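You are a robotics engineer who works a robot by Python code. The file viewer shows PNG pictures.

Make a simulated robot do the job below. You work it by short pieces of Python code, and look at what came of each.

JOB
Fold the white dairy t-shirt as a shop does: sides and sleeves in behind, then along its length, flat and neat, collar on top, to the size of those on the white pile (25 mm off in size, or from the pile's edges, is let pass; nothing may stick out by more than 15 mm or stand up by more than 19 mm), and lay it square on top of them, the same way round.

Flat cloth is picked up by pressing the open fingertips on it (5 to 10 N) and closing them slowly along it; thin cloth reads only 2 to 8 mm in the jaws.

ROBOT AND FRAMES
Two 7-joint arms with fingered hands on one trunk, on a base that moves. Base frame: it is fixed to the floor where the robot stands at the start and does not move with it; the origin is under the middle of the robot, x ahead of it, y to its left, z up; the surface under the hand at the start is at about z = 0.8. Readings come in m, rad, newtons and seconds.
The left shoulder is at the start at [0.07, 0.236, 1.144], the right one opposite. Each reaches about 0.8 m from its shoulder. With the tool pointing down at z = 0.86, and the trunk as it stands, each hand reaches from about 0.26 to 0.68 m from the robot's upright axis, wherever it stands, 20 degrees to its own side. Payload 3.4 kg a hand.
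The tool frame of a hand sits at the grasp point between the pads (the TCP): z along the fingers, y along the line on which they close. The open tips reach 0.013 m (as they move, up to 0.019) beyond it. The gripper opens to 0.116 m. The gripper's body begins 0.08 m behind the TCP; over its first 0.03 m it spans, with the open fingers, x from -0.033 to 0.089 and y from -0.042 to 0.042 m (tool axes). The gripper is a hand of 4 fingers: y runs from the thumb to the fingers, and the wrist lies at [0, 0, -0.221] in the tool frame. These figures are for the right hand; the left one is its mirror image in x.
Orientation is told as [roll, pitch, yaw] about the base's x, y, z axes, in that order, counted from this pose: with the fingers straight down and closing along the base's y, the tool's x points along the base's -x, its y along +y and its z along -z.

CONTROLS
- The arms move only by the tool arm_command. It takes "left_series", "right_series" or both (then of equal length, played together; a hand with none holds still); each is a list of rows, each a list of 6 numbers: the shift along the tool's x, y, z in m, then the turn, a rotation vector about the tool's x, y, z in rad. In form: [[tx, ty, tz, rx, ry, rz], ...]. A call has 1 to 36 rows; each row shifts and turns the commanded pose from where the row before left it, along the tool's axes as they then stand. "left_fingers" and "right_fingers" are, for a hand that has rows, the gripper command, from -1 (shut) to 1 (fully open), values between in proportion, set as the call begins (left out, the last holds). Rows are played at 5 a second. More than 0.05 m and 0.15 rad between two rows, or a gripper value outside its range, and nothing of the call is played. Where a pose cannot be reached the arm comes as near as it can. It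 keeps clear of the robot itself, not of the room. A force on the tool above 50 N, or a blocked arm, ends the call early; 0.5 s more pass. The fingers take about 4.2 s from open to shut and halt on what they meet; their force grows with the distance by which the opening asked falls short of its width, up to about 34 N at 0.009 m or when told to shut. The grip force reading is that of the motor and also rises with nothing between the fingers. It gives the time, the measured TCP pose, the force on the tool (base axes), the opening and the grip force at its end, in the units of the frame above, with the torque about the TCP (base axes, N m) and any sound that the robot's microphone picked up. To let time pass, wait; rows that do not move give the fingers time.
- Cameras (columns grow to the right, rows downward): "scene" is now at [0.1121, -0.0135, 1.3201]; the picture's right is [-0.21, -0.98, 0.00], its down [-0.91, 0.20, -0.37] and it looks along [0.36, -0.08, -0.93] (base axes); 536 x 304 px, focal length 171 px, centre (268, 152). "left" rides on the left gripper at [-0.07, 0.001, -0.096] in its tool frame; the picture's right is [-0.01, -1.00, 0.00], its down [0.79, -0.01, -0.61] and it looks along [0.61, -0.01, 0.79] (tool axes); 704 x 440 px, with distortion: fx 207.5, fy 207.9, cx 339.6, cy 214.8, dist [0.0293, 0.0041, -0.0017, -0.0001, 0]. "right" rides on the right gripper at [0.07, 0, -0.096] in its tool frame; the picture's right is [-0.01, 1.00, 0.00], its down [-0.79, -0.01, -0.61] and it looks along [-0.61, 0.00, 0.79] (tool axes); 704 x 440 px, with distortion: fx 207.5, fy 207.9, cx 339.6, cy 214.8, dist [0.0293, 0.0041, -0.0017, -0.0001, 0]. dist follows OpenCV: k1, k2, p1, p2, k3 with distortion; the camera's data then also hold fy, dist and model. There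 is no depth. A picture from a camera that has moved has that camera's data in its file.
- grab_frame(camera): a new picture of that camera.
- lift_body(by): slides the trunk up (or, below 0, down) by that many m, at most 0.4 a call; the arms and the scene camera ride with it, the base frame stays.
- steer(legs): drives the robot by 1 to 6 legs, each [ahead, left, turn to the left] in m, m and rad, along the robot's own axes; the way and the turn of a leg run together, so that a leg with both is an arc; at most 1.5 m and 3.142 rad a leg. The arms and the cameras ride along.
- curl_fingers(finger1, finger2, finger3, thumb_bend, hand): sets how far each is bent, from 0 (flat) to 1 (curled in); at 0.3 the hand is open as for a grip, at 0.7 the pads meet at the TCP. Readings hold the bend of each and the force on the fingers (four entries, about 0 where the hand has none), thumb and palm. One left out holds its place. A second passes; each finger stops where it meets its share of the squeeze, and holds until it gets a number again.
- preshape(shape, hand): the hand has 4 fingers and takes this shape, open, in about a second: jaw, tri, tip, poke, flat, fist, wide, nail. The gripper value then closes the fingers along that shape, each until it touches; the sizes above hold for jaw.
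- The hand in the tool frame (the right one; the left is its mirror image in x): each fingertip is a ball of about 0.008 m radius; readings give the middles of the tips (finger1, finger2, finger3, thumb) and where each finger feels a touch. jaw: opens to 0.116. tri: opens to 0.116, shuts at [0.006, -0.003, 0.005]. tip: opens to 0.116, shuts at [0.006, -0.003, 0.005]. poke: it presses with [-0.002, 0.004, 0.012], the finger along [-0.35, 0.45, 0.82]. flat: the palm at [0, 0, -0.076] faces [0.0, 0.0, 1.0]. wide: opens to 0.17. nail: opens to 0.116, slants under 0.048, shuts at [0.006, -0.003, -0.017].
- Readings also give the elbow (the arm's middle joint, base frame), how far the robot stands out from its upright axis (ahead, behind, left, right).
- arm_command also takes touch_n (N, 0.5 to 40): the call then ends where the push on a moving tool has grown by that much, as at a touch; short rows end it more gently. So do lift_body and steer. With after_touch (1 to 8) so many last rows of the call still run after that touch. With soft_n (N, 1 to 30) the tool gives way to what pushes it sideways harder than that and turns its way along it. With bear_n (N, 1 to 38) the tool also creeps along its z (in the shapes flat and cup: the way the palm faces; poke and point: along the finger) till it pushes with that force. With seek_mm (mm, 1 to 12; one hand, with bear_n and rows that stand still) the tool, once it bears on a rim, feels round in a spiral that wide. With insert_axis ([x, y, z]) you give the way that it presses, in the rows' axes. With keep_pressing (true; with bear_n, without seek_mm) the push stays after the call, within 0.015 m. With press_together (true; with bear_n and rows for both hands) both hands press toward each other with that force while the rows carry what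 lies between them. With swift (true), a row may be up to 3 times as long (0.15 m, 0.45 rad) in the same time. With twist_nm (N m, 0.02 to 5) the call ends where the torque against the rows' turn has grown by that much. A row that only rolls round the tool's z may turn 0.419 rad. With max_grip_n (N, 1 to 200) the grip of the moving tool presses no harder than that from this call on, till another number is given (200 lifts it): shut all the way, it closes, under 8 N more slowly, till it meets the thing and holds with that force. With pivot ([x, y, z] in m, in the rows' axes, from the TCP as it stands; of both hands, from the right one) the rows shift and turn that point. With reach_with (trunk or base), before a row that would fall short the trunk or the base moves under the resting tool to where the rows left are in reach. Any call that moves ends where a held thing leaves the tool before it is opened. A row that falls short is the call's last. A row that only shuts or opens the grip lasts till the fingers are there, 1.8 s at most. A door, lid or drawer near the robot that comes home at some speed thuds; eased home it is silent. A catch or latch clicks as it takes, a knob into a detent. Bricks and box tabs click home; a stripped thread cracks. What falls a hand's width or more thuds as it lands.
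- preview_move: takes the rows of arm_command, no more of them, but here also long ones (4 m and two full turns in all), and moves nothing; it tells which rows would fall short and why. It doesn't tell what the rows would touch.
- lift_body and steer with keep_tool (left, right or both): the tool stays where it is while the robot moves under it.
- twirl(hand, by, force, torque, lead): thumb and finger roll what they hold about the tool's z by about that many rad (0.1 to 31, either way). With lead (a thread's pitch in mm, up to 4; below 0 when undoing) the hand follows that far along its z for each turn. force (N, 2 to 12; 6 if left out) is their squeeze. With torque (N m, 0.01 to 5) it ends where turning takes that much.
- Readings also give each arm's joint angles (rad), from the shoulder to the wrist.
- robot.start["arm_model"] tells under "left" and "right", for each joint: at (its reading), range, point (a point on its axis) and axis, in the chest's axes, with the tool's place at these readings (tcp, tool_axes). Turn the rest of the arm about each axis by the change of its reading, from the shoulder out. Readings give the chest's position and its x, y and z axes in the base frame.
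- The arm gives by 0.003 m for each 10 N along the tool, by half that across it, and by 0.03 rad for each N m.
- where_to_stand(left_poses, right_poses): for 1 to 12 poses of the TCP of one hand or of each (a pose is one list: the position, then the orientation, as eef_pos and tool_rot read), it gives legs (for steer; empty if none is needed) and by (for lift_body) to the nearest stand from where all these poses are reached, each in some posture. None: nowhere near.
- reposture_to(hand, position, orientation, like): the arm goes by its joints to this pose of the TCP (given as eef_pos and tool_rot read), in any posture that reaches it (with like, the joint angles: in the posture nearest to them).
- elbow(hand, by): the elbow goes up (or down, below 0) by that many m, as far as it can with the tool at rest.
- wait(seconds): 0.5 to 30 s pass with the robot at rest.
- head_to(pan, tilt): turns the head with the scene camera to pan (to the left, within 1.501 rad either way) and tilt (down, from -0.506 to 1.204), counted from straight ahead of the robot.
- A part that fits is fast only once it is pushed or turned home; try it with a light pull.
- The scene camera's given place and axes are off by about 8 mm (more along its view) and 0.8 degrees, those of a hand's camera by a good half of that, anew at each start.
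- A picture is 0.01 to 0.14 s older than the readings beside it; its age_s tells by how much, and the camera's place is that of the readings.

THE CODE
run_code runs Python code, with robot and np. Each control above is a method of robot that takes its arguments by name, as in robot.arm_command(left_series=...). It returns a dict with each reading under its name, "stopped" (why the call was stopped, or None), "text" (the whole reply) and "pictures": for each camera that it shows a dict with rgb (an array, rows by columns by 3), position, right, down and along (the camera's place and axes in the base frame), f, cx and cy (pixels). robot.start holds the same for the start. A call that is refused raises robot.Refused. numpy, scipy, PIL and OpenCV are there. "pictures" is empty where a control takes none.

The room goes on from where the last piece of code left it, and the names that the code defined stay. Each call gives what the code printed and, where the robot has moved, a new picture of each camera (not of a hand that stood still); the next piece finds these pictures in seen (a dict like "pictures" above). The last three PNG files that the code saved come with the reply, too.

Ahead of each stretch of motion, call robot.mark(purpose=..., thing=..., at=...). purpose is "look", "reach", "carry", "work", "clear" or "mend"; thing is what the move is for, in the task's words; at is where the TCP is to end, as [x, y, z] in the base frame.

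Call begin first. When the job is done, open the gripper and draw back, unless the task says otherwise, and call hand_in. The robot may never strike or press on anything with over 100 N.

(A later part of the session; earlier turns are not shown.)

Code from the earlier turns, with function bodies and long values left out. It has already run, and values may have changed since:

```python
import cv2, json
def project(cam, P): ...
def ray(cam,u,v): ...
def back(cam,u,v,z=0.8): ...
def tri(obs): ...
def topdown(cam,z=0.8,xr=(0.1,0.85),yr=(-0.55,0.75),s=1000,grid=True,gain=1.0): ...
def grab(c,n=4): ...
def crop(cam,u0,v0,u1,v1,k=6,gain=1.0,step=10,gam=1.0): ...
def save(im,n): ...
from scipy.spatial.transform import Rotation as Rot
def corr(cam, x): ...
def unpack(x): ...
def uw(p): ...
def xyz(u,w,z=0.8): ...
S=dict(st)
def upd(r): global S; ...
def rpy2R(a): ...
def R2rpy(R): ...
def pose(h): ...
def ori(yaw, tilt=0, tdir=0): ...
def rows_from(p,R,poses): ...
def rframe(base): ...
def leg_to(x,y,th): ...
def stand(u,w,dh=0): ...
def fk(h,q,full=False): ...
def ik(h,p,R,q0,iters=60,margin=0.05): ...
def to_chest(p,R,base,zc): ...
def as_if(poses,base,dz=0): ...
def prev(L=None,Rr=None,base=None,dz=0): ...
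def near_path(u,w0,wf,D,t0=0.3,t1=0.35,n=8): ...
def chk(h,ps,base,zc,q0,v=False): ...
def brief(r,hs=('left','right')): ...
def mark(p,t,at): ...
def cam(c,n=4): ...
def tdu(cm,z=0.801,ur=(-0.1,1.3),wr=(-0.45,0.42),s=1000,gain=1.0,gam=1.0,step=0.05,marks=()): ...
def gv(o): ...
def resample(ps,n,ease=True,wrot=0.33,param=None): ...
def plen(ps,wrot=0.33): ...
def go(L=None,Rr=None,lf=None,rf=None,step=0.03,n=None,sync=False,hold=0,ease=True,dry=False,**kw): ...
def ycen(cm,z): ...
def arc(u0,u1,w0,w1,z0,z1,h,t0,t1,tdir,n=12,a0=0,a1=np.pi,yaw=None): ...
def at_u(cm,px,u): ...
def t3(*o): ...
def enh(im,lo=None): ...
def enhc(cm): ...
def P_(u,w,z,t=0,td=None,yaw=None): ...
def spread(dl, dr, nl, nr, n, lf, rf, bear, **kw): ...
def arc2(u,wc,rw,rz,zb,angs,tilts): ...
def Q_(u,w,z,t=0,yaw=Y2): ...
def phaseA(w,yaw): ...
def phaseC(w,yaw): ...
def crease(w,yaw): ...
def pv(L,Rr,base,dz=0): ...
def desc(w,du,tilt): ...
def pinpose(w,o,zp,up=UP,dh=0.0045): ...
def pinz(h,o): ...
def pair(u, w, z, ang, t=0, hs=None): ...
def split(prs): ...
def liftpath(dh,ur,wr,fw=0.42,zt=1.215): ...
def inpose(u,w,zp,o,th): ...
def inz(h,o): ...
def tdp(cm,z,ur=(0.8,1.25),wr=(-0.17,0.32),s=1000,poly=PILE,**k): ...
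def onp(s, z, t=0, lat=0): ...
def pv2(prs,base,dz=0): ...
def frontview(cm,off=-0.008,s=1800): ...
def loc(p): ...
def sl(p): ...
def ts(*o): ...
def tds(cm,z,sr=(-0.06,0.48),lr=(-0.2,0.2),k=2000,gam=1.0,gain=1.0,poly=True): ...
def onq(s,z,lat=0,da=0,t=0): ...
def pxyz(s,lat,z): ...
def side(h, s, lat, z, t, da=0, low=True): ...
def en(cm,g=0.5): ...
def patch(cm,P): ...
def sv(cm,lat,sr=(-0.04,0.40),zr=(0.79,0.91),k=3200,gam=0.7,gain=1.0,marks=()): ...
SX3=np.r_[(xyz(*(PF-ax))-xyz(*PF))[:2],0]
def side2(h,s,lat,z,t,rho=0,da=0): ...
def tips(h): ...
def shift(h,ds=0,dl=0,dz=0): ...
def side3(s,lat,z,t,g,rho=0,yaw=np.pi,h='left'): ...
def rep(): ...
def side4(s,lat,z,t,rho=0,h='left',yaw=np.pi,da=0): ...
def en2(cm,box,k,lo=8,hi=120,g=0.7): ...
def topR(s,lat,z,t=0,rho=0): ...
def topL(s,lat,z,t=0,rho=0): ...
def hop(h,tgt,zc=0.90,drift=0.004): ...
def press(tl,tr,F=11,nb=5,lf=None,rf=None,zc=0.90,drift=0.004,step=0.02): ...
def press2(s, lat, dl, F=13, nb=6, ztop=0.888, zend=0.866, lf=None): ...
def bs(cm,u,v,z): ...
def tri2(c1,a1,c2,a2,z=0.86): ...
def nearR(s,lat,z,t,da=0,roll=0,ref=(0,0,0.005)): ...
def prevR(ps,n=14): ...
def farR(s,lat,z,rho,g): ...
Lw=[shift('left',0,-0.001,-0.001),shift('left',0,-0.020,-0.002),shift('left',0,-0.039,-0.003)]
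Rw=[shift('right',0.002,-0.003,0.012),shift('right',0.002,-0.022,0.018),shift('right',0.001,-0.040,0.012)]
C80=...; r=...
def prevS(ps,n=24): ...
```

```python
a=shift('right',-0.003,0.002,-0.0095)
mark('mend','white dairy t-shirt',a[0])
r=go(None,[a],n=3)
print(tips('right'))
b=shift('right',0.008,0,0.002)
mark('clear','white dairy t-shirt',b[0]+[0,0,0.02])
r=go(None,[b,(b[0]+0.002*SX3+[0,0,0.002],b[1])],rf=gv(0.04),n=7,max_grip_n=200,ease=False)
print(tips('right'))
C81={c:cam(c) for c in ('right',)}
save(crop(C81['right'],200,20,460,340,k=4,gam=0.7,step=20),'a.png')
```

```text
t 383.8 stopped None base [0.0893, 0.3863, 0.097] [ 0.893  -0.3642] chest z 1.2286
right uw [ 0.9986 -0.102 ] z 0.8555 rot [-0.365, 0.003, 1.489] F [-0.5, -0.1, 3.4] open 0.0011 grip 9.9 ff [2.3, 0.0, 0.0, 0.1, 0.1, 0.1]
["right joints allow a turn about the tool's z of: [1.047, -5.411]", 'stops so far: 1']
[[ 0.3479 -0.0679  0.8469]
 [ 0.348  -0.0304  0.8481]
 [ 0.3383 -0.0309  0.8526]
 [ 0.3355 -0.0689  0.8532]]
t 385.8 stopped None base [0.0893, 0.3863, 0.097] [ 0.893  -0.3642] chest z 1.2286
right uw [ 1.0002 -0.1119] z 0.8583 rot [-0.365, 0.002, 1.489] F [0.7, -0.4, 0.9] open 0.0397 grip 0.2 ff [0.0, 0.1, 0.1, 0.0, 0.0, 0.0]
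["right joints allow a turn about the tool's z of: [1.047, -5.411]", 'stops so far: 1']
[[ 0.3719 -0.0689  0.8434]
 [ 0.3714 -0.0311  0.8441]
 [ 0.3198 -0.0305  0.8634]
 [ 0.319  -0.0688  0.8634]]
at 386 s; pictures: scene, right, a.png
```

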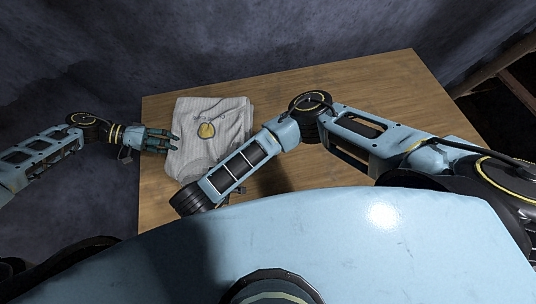

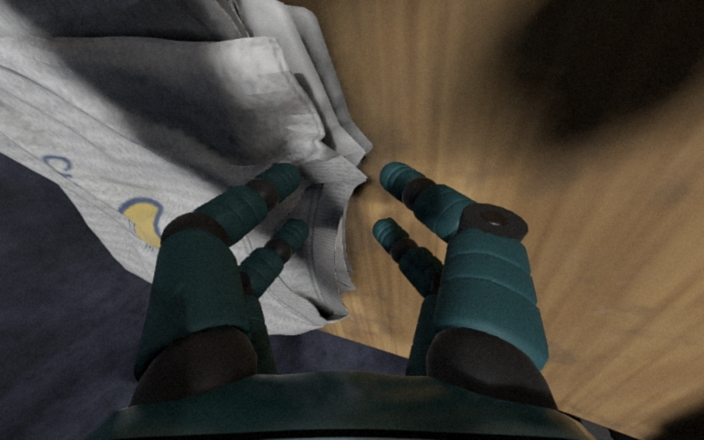

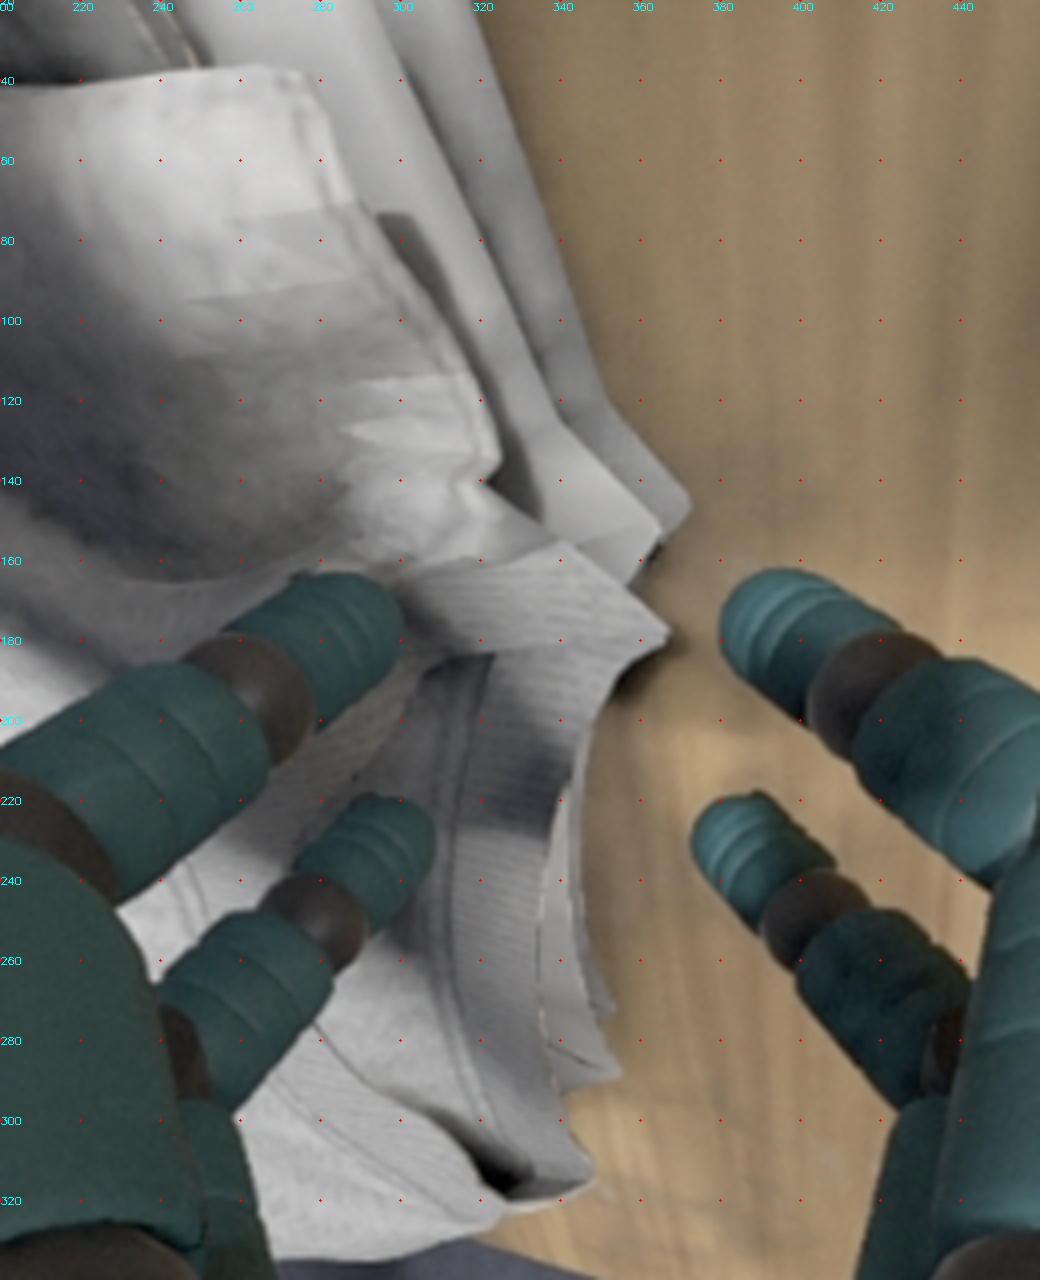

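```python
hov=side4(0.15,-0.095,0.90,0,h='right',yaw=np.pi)
W=[shift('right',0,0,0.035),(pxyz(0.27,-0.08,0.925),Rot.from_matrix([pose('right')[1],hov[1]]).mean().as_matrix()),hov]
print(prevS(W,16))
mark('mend','white dairy t-shirt',hov[0])
r=go(None,W,n=16,hold=2)
FR0=np.array(S['right_mean force']); MR0=np.array(S['right_moment'])
print(tips('right'))
C82={c:cam(c) for c in ('left','right','scene')}
save(cv2.resize(en(C82['right'],0.8),None,fx=2,fy=2,interpolation=cv2.INTER_CUBIC),'a.png')
save(tds(C82['right'],0.862,sr=(0.04,0.36),lr=(-0.17,0.06),k=4000,gam=0.9),'b.png')
save(tds(C82['scene'],0.86,sr=(-0.04,0.40),lr=(-0.19,0.22),k=2500,gam=1.0),'c.png')
```

```text
every row is in reach
t 389.6 stopped None base [0.0893, 0.3863, 0.097] [ 0.893  -0.3642] chest z 1.2287
right uw [0.917  0.0722] z 0.9053 rot [0.002, -0.005, 3.063] F [-0.4, 0.3, 0.3] open 0.0399 grip 0.0 ff [0.0, 0.0, 0.0, 0.1, 0.1, 0.1]
["right joints allow a turn about the tool's z of: [3.142, -2.967]", 'stops so far: 1']
[[ 0.1311 -0.1229  0.9001]
 [ 0.1685 -0.122   0.9009]
 [ 0.1692 -0.067   0.9004]
 [ 0.1309 -0.0661  0.8998]]
at 390 s; pictures: scene, right, a.png, b.png, c.png
```

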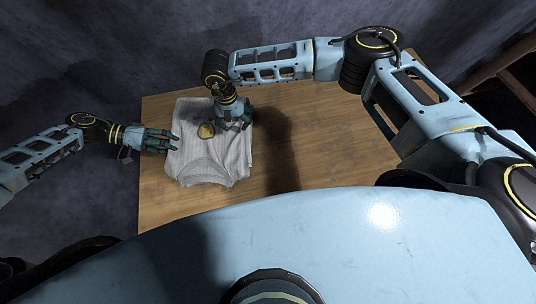

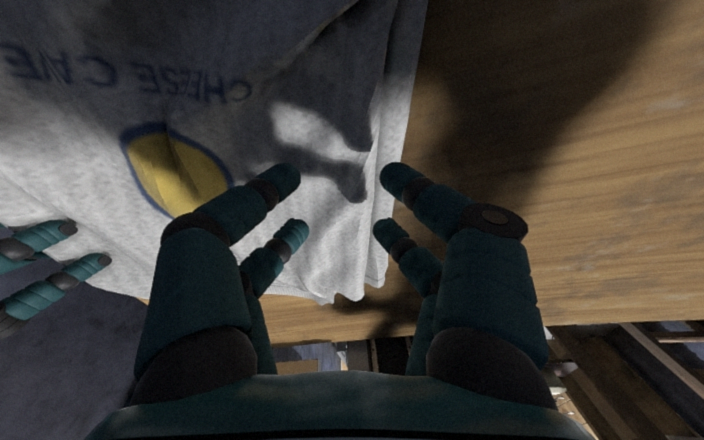

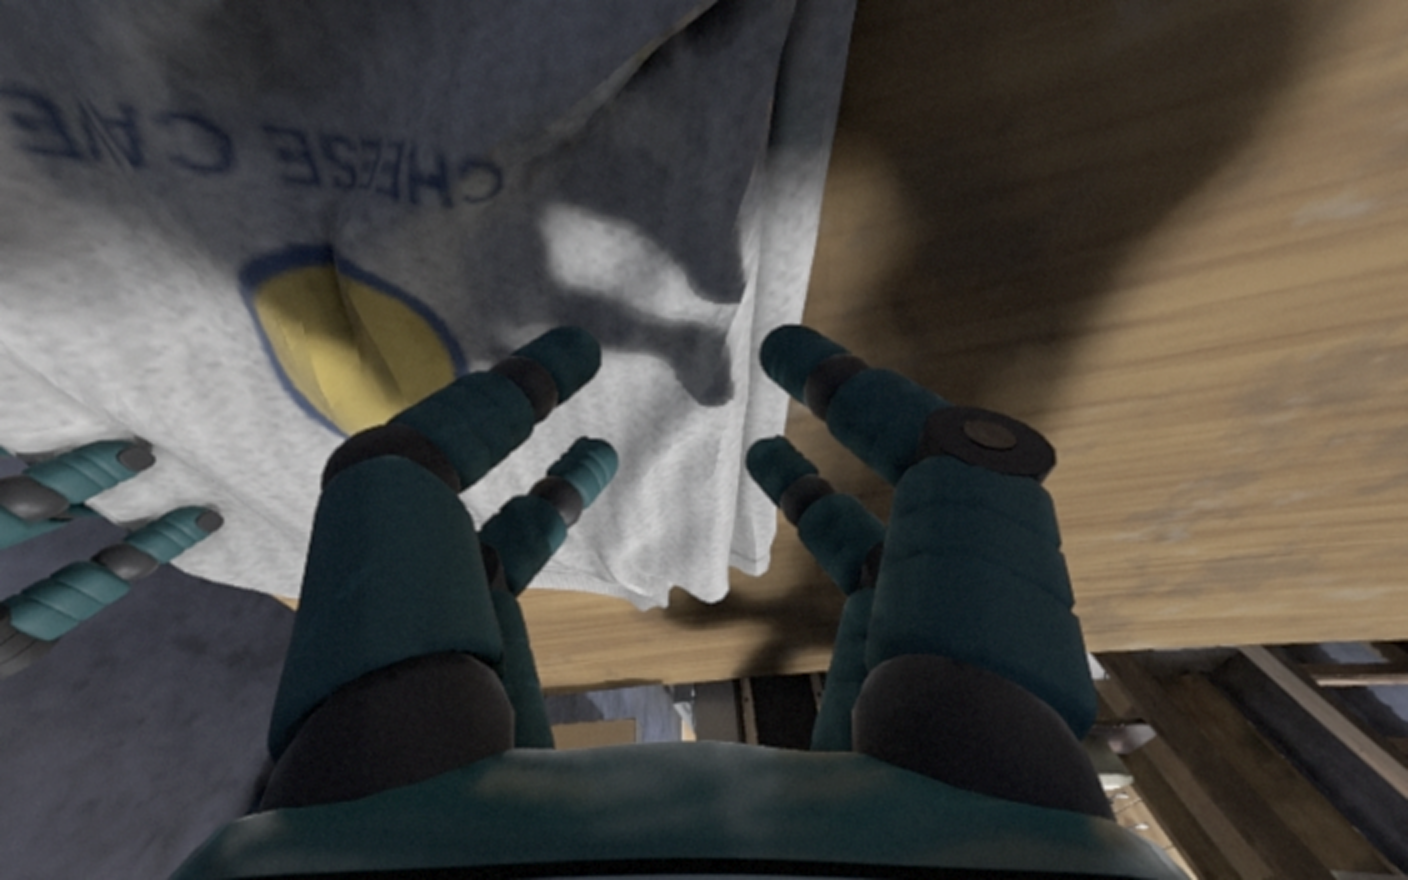

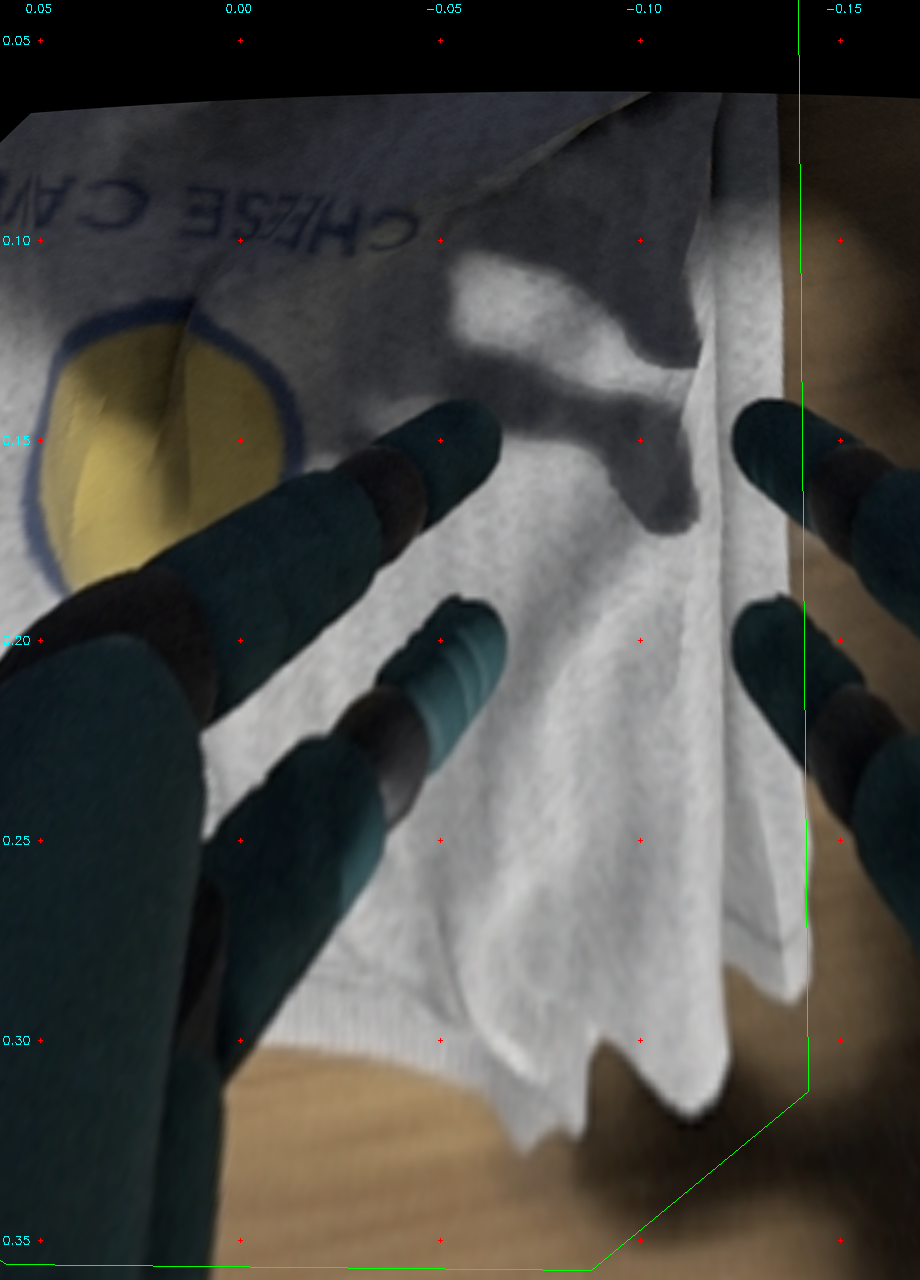

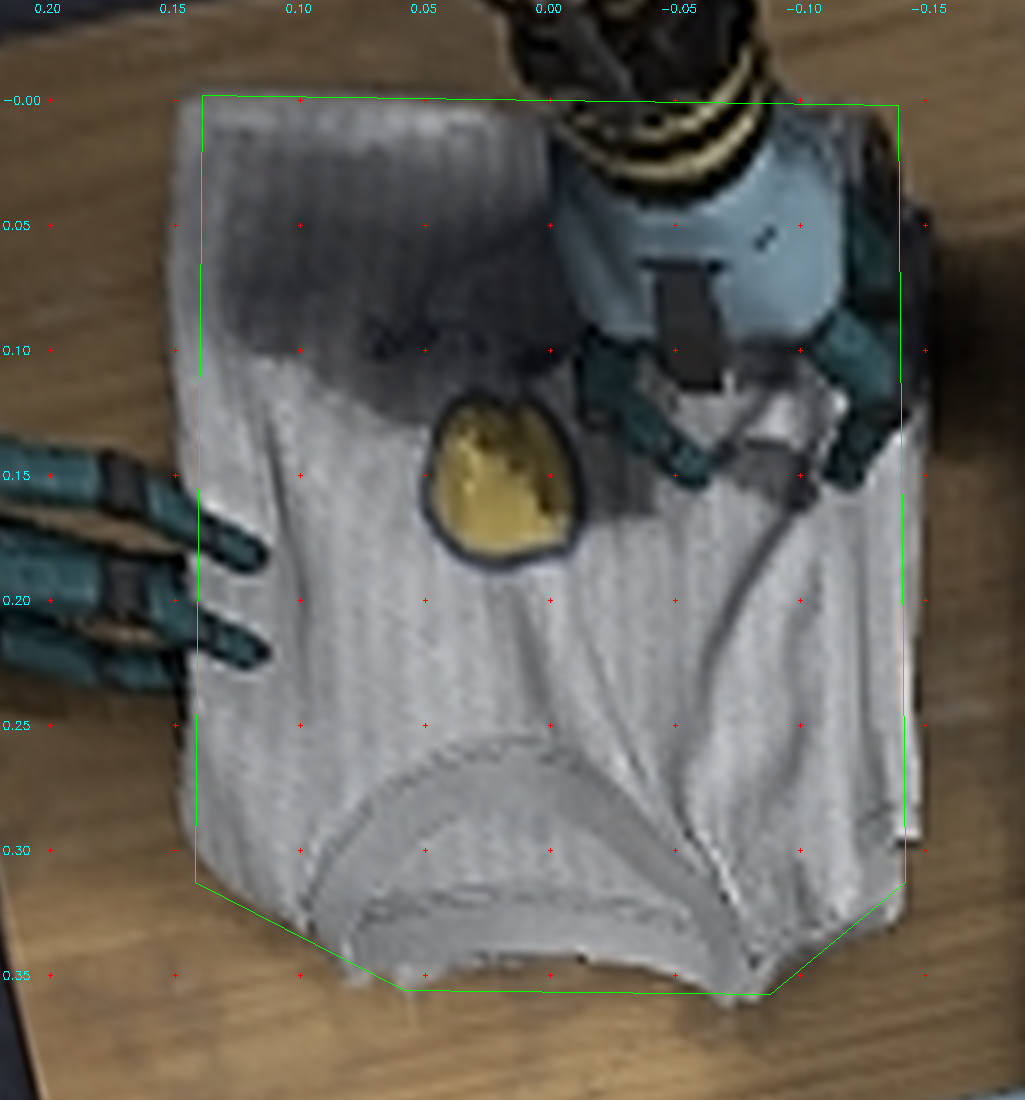

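```python
def sR(s,lat,z,t,g): return side3(s,lat,z,np.radians(t),g,h='right',yaw=np.pi)
SP=0.185; G2=0.046
a=sR(SP,-0.132,0.872,9,G2); b=sR(SP,-0.131,0.856,9,G2)
print(prevS([a,b,sR(SP,-0.129,0.856,35,0.002),sR(SP,-0.129,0.857,55,0.002),sR(SP,-0.165,0.862,55,0.03)],20))
mark('mend','white dairy t-shirt',b[0])
r=go(None,[a,b],rf=gv(G2),n=7,hold=2)
rep(); print(tips('right'))
C83={c:cam(c) for c in ('right',)}
save(crop(C83['right'],220,20,460,340,k=4,gam=0.6,step=20),'a.png')
```

```text
every row is in reach
t 391.5 stopped None base [0.0893, 0.3863, 0.097] [ 0.893  -0.3642] chest z 1.2287
right uw [0.9169 0.0365] z 0.8656 rot [-0.154, 0.0, 3.061] F [-0.6, 0.3, 1.4] open 0.0456 grip 0.1 ff [0.0, 0.0, 0.1, 0.0, 0.1, 0.0]
["right joints allow a turn about the tool's z of: [3.491, -2.967]", 'stops so far: 1']
dF L [0.2 1.1 0. ] dM [-0.14 -0.01 -0.08] | dF R [-0.3 -0.1  1. ] dM [-0.02 -0.05 -0.03]
[[ 0.1658 -0.1318  0.8563]
 [ 0.2036 -0.1315  0.855 ]
 [ 0.204  -0.0702  0.8659]
 [ 0.1665 -0.0703  0.8654]]
at 392 s; pictures: scene, right, a.png
```

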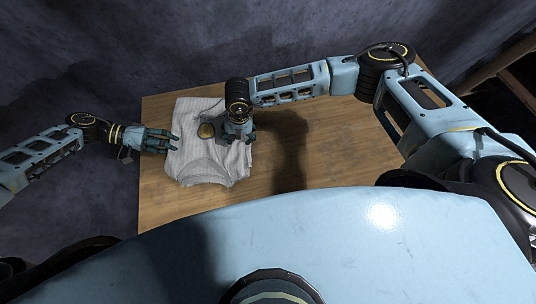

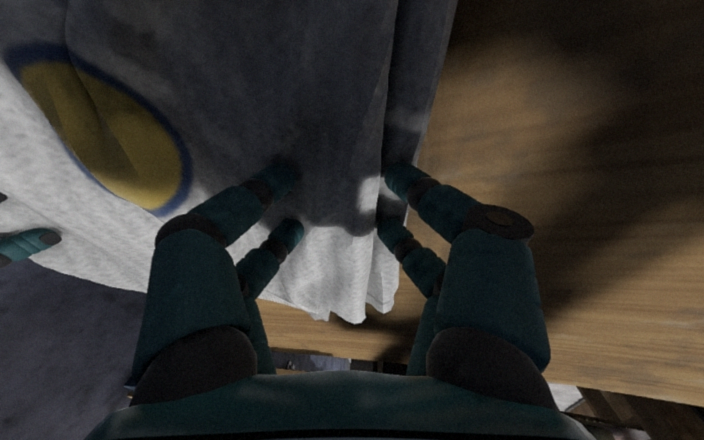

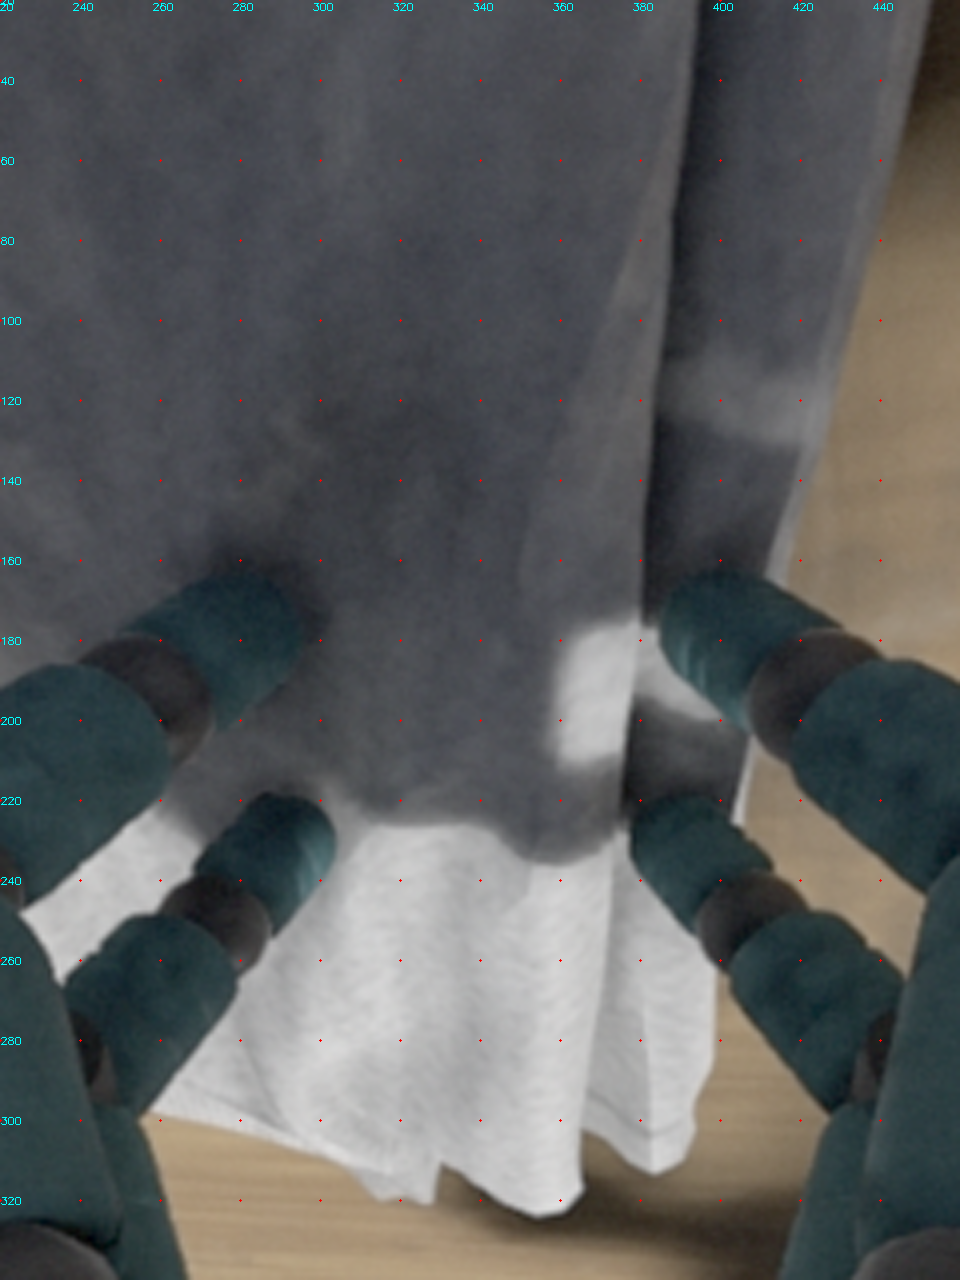

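```python
b=sR(SP,-0.130,0.8555,14,0.018)
mark('mend','white dairy t-shirt',b[0])
r=go(None,[b],rf=gv(0.018),n=5,hold=2,ease=False)
rep(); print(tips('right'))
C84={c:cam(c) for c in ('right','scene','left')}
save(crop(C84['right'],220,20,460,340,k=4,gam=0.6,step=20),'a.png')
save(tds(C84['scene'],0.86,sr=(-0.04,0.40),lr=(-0.19,0.22),k=2500,gam=0.8),'c.png')
```

```text
t 393.8 stopped None base [0.0893, 0.3863, 0.097] [ 0.893  -0.3642] chest z 1.2287
right uw [0.9047 0.0337] z 0.8642 rot [-0.246, 0.003, 3.063] F [-0.1, 0.7, 0.7] open 0.0101 grip 1.6 ff [0.0, 0.0, 0.0, 0.0, 0.1, 0.0]
["right joints allow a turn about the tool's z of: [3.665, -3.142]", 'stops so far: 1']
dF L [0.2 1.1 0. ] dM [-0.15 -0.01 -0.06] | dF R [-0.2  0.5  0.4] dM [-0.02  0.   -0.03]
[[ 0.1663 -0.1236  0.8585]
 [ 0.2035 -0.1238  0.858 ]
 [ 0.2036 -0.1028  0.8625]
 [ 0.1664 -0.1028  0.8637]]
at 395 s; pictures: scene, right, a.png, c.png
```

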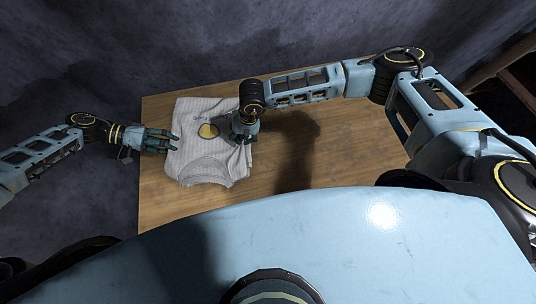

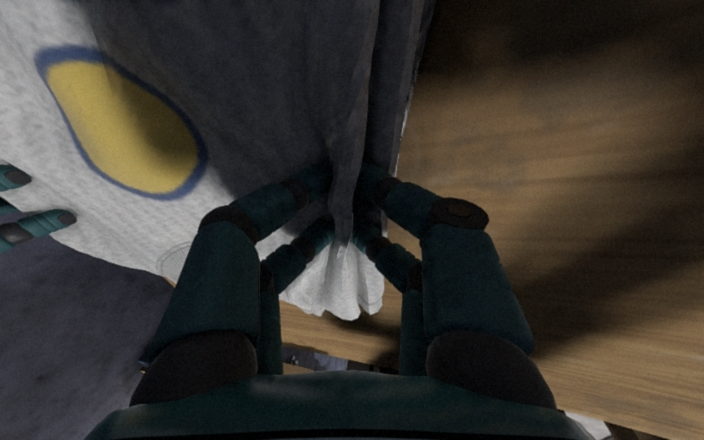

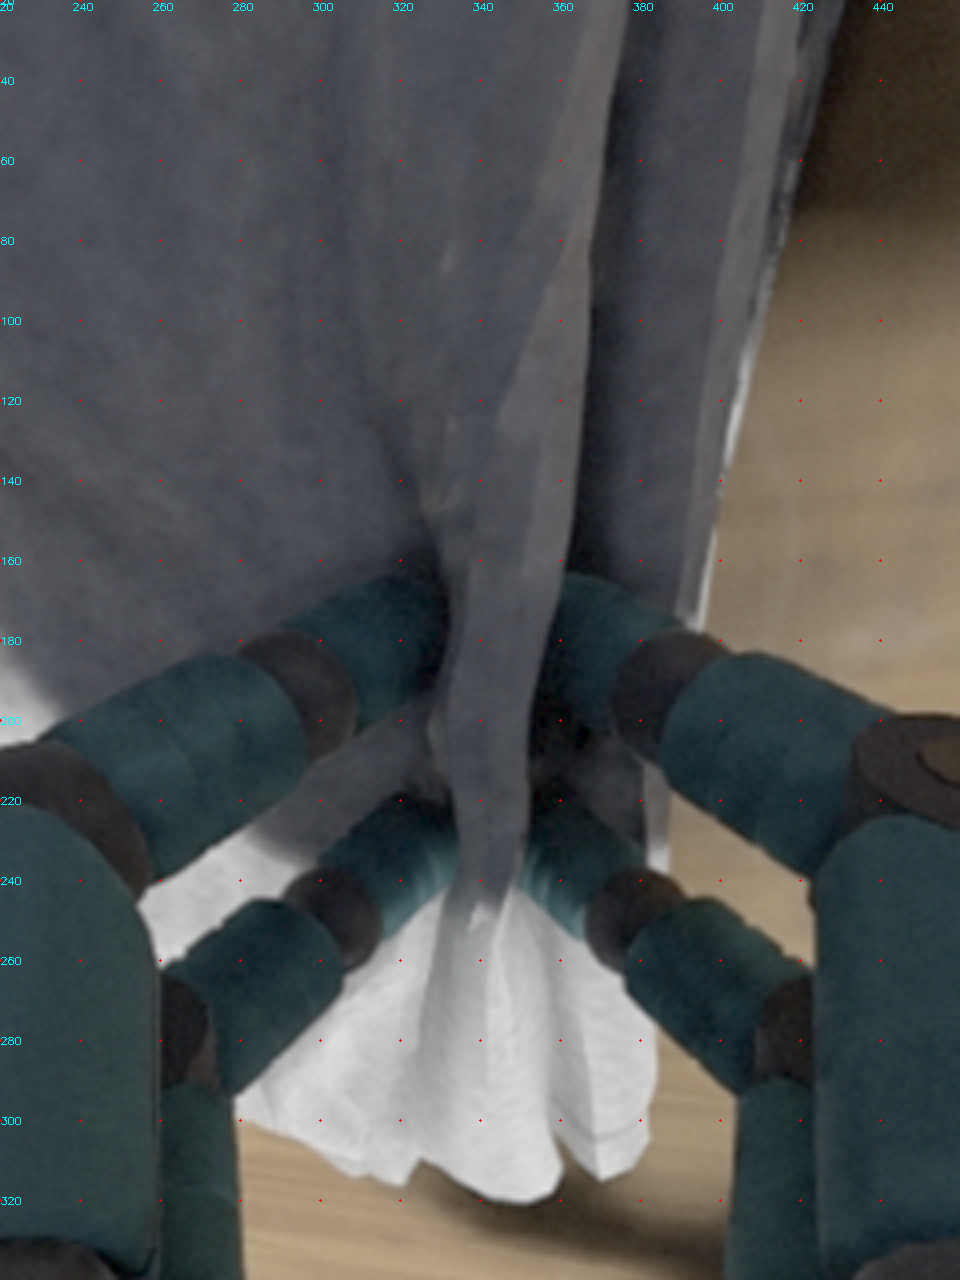

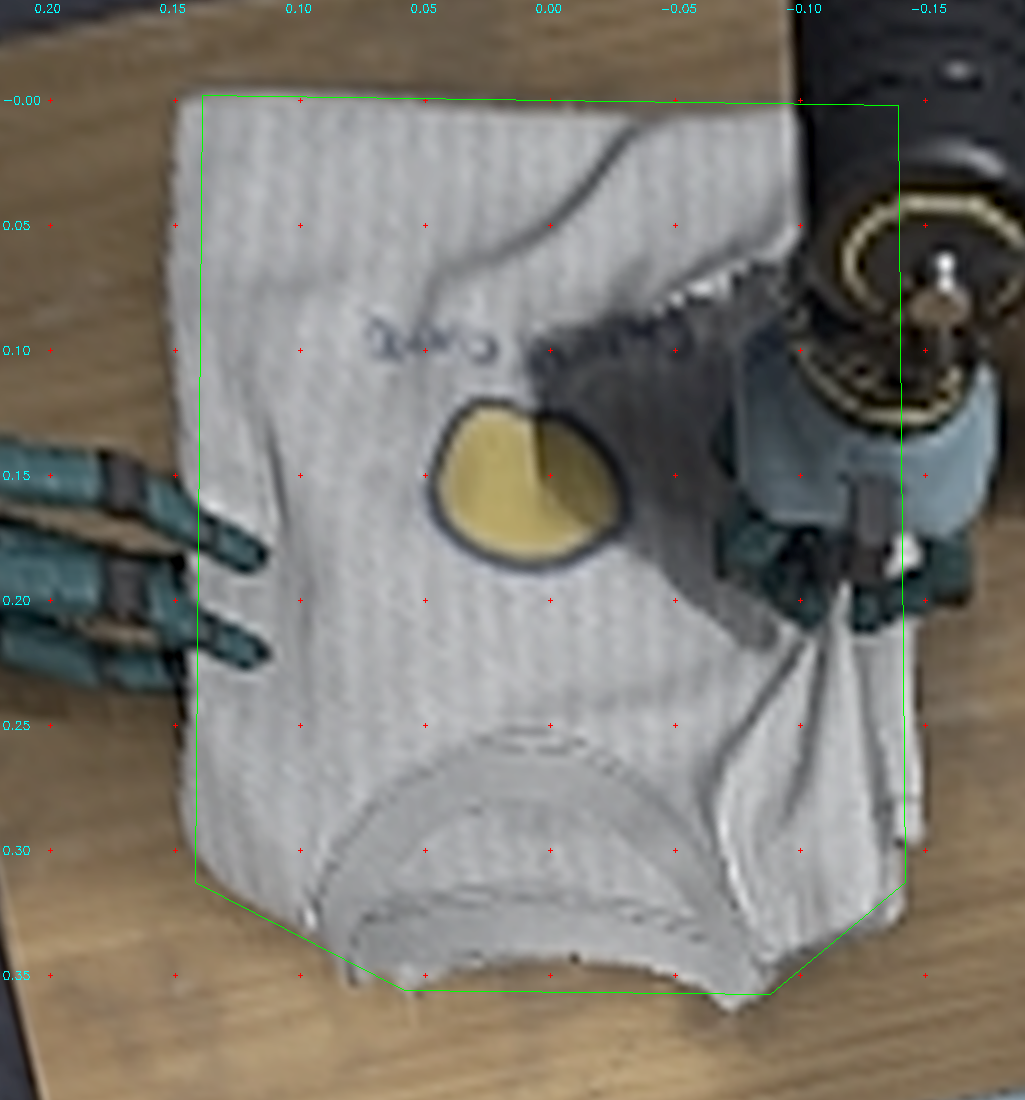

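```python
save(sv(C84['left'],-0.115,sr=(-0.1,0.36),zr=(0.83,0.95),gam=0.55,k=3000),'a.png')
save(crop(C84['scene'],215,110,275,190,k=14,gam=0.7,step=10),'b.png')
save(tds(C84['right'],0.865,sr=(0.08,0.36),lr=(-0.17,-0.02),k=4500,gam=0.55),'c.png')
print(sl(C84['right']['position']))
```

```text
[ 0.1157 -0.1363  0.9549]
at 395 s; pictures: a.png, b.png, c.png
```

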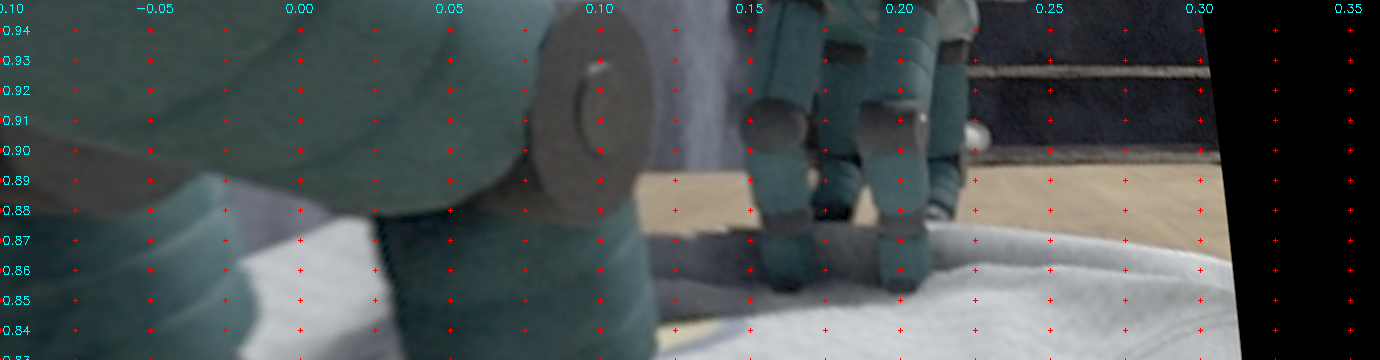

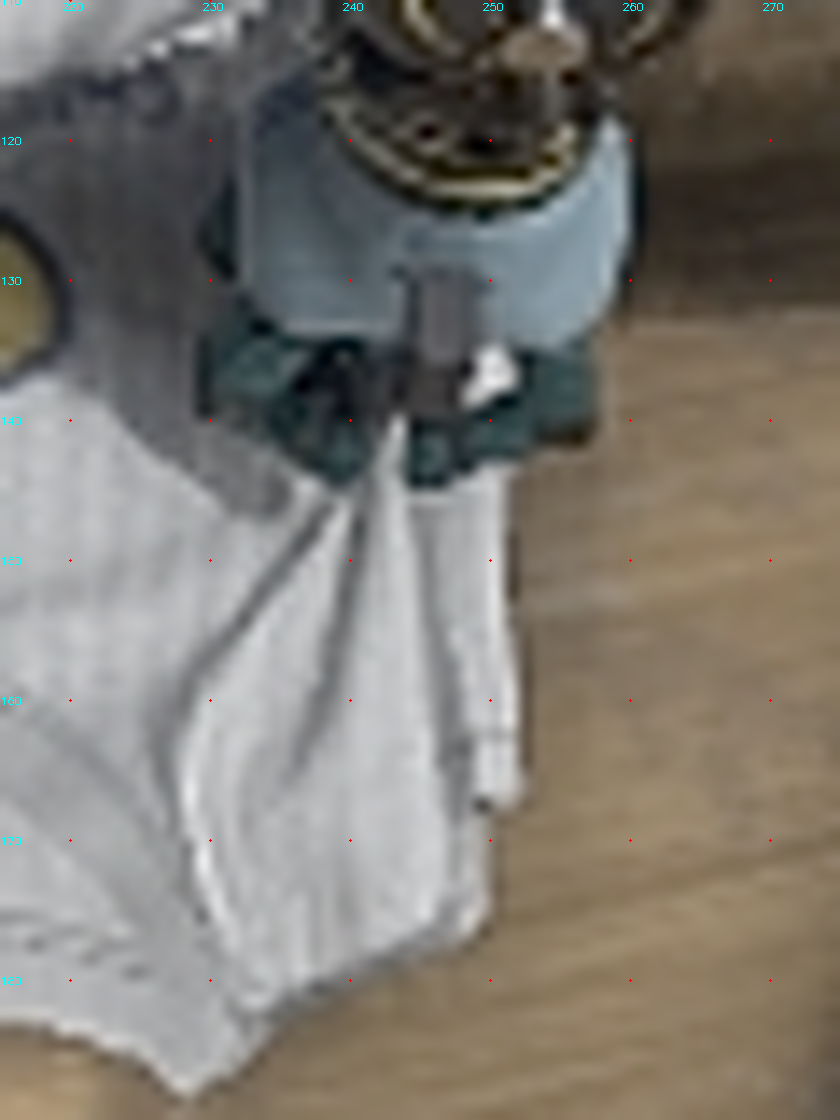

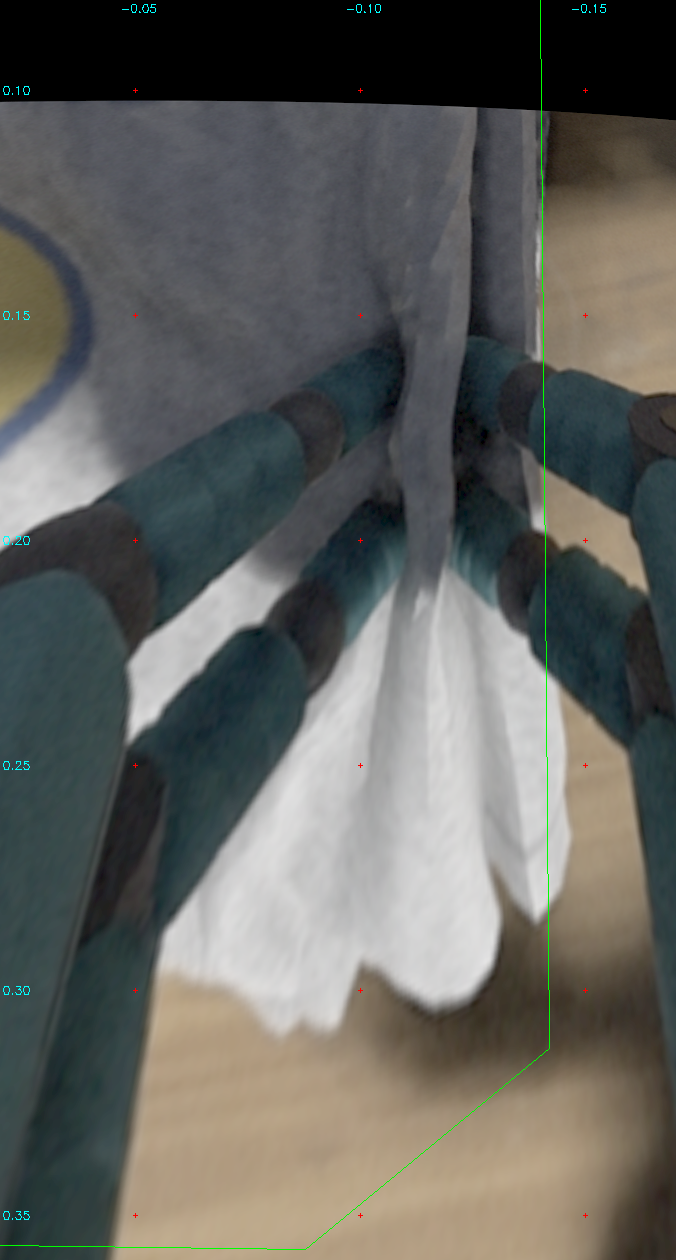

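```python
def pR(s,lat,z,t,da=0): return side4(s,lat,z,np.radians(t),h='right',yaw=np.pi,da=np.radians(da))
W=[pR(SP,-0.114,0.864,18),pR(SP,-0.119,0.866,35),pR(SP,-0.123,0.864,52)]
print(prevS(W,10))
mark('mend','white dairy t-shirt',W[-1][0])
r=go(None,W,rf=-1,max_grip_n=8,n=9,hold=2)
rep(); print(tips('right'))
C85={c:cam(c) for c in ('right','scene','left')}
save(crop(C85['right'],180,20,460,340,k=4,gam=0.6,step=20),'a.png')
save(sv(C85['left'],-0.115,sr=(-0.1,0.36),zr=(0.83,0.95),gam=0.55,k=3000),'b.png')
save(tds(C85['scene'],0.86,sr=(-0.04,0.40),lr=(-0.19,0.22),k=2500,gam=0.9),'c.png')
```

```text
every row is in reach
t 397.8 stopped None base [0.0893, 0.3863, 0.097] [ 0.893  -0.3642] chest z 1.2305
right uw [0.8906 0.0322] z 0.8672 rot [-0.906, 0.002, 3.054] F [-1.8, 1.1, 1.3] open 0.0069 grip 8.0 ff [0.0, 0.1, 0.0, 0.0, 0.0, 0.1]
["right joints allow a turn about the tool's z of: [3.665, -3.84]", 'stops so far: 1']
dF L [ 0.2  0.8 -0. ] dM [-0.11  0.   -0.09] | dF R [-1.5  0.8  1.4] dM [-0.08 -0.13 -0.25]
[[ 0.1645 -0.1311  0.8589]
 [ 0.2036 -0.131   0.8592]
 [ 0.2022 -0.1182  0.873 ]
 [ 0.1654 -0.119   0.8729]]
at 399 s; pictures: scene, right, a.png, b.png, c.png
```

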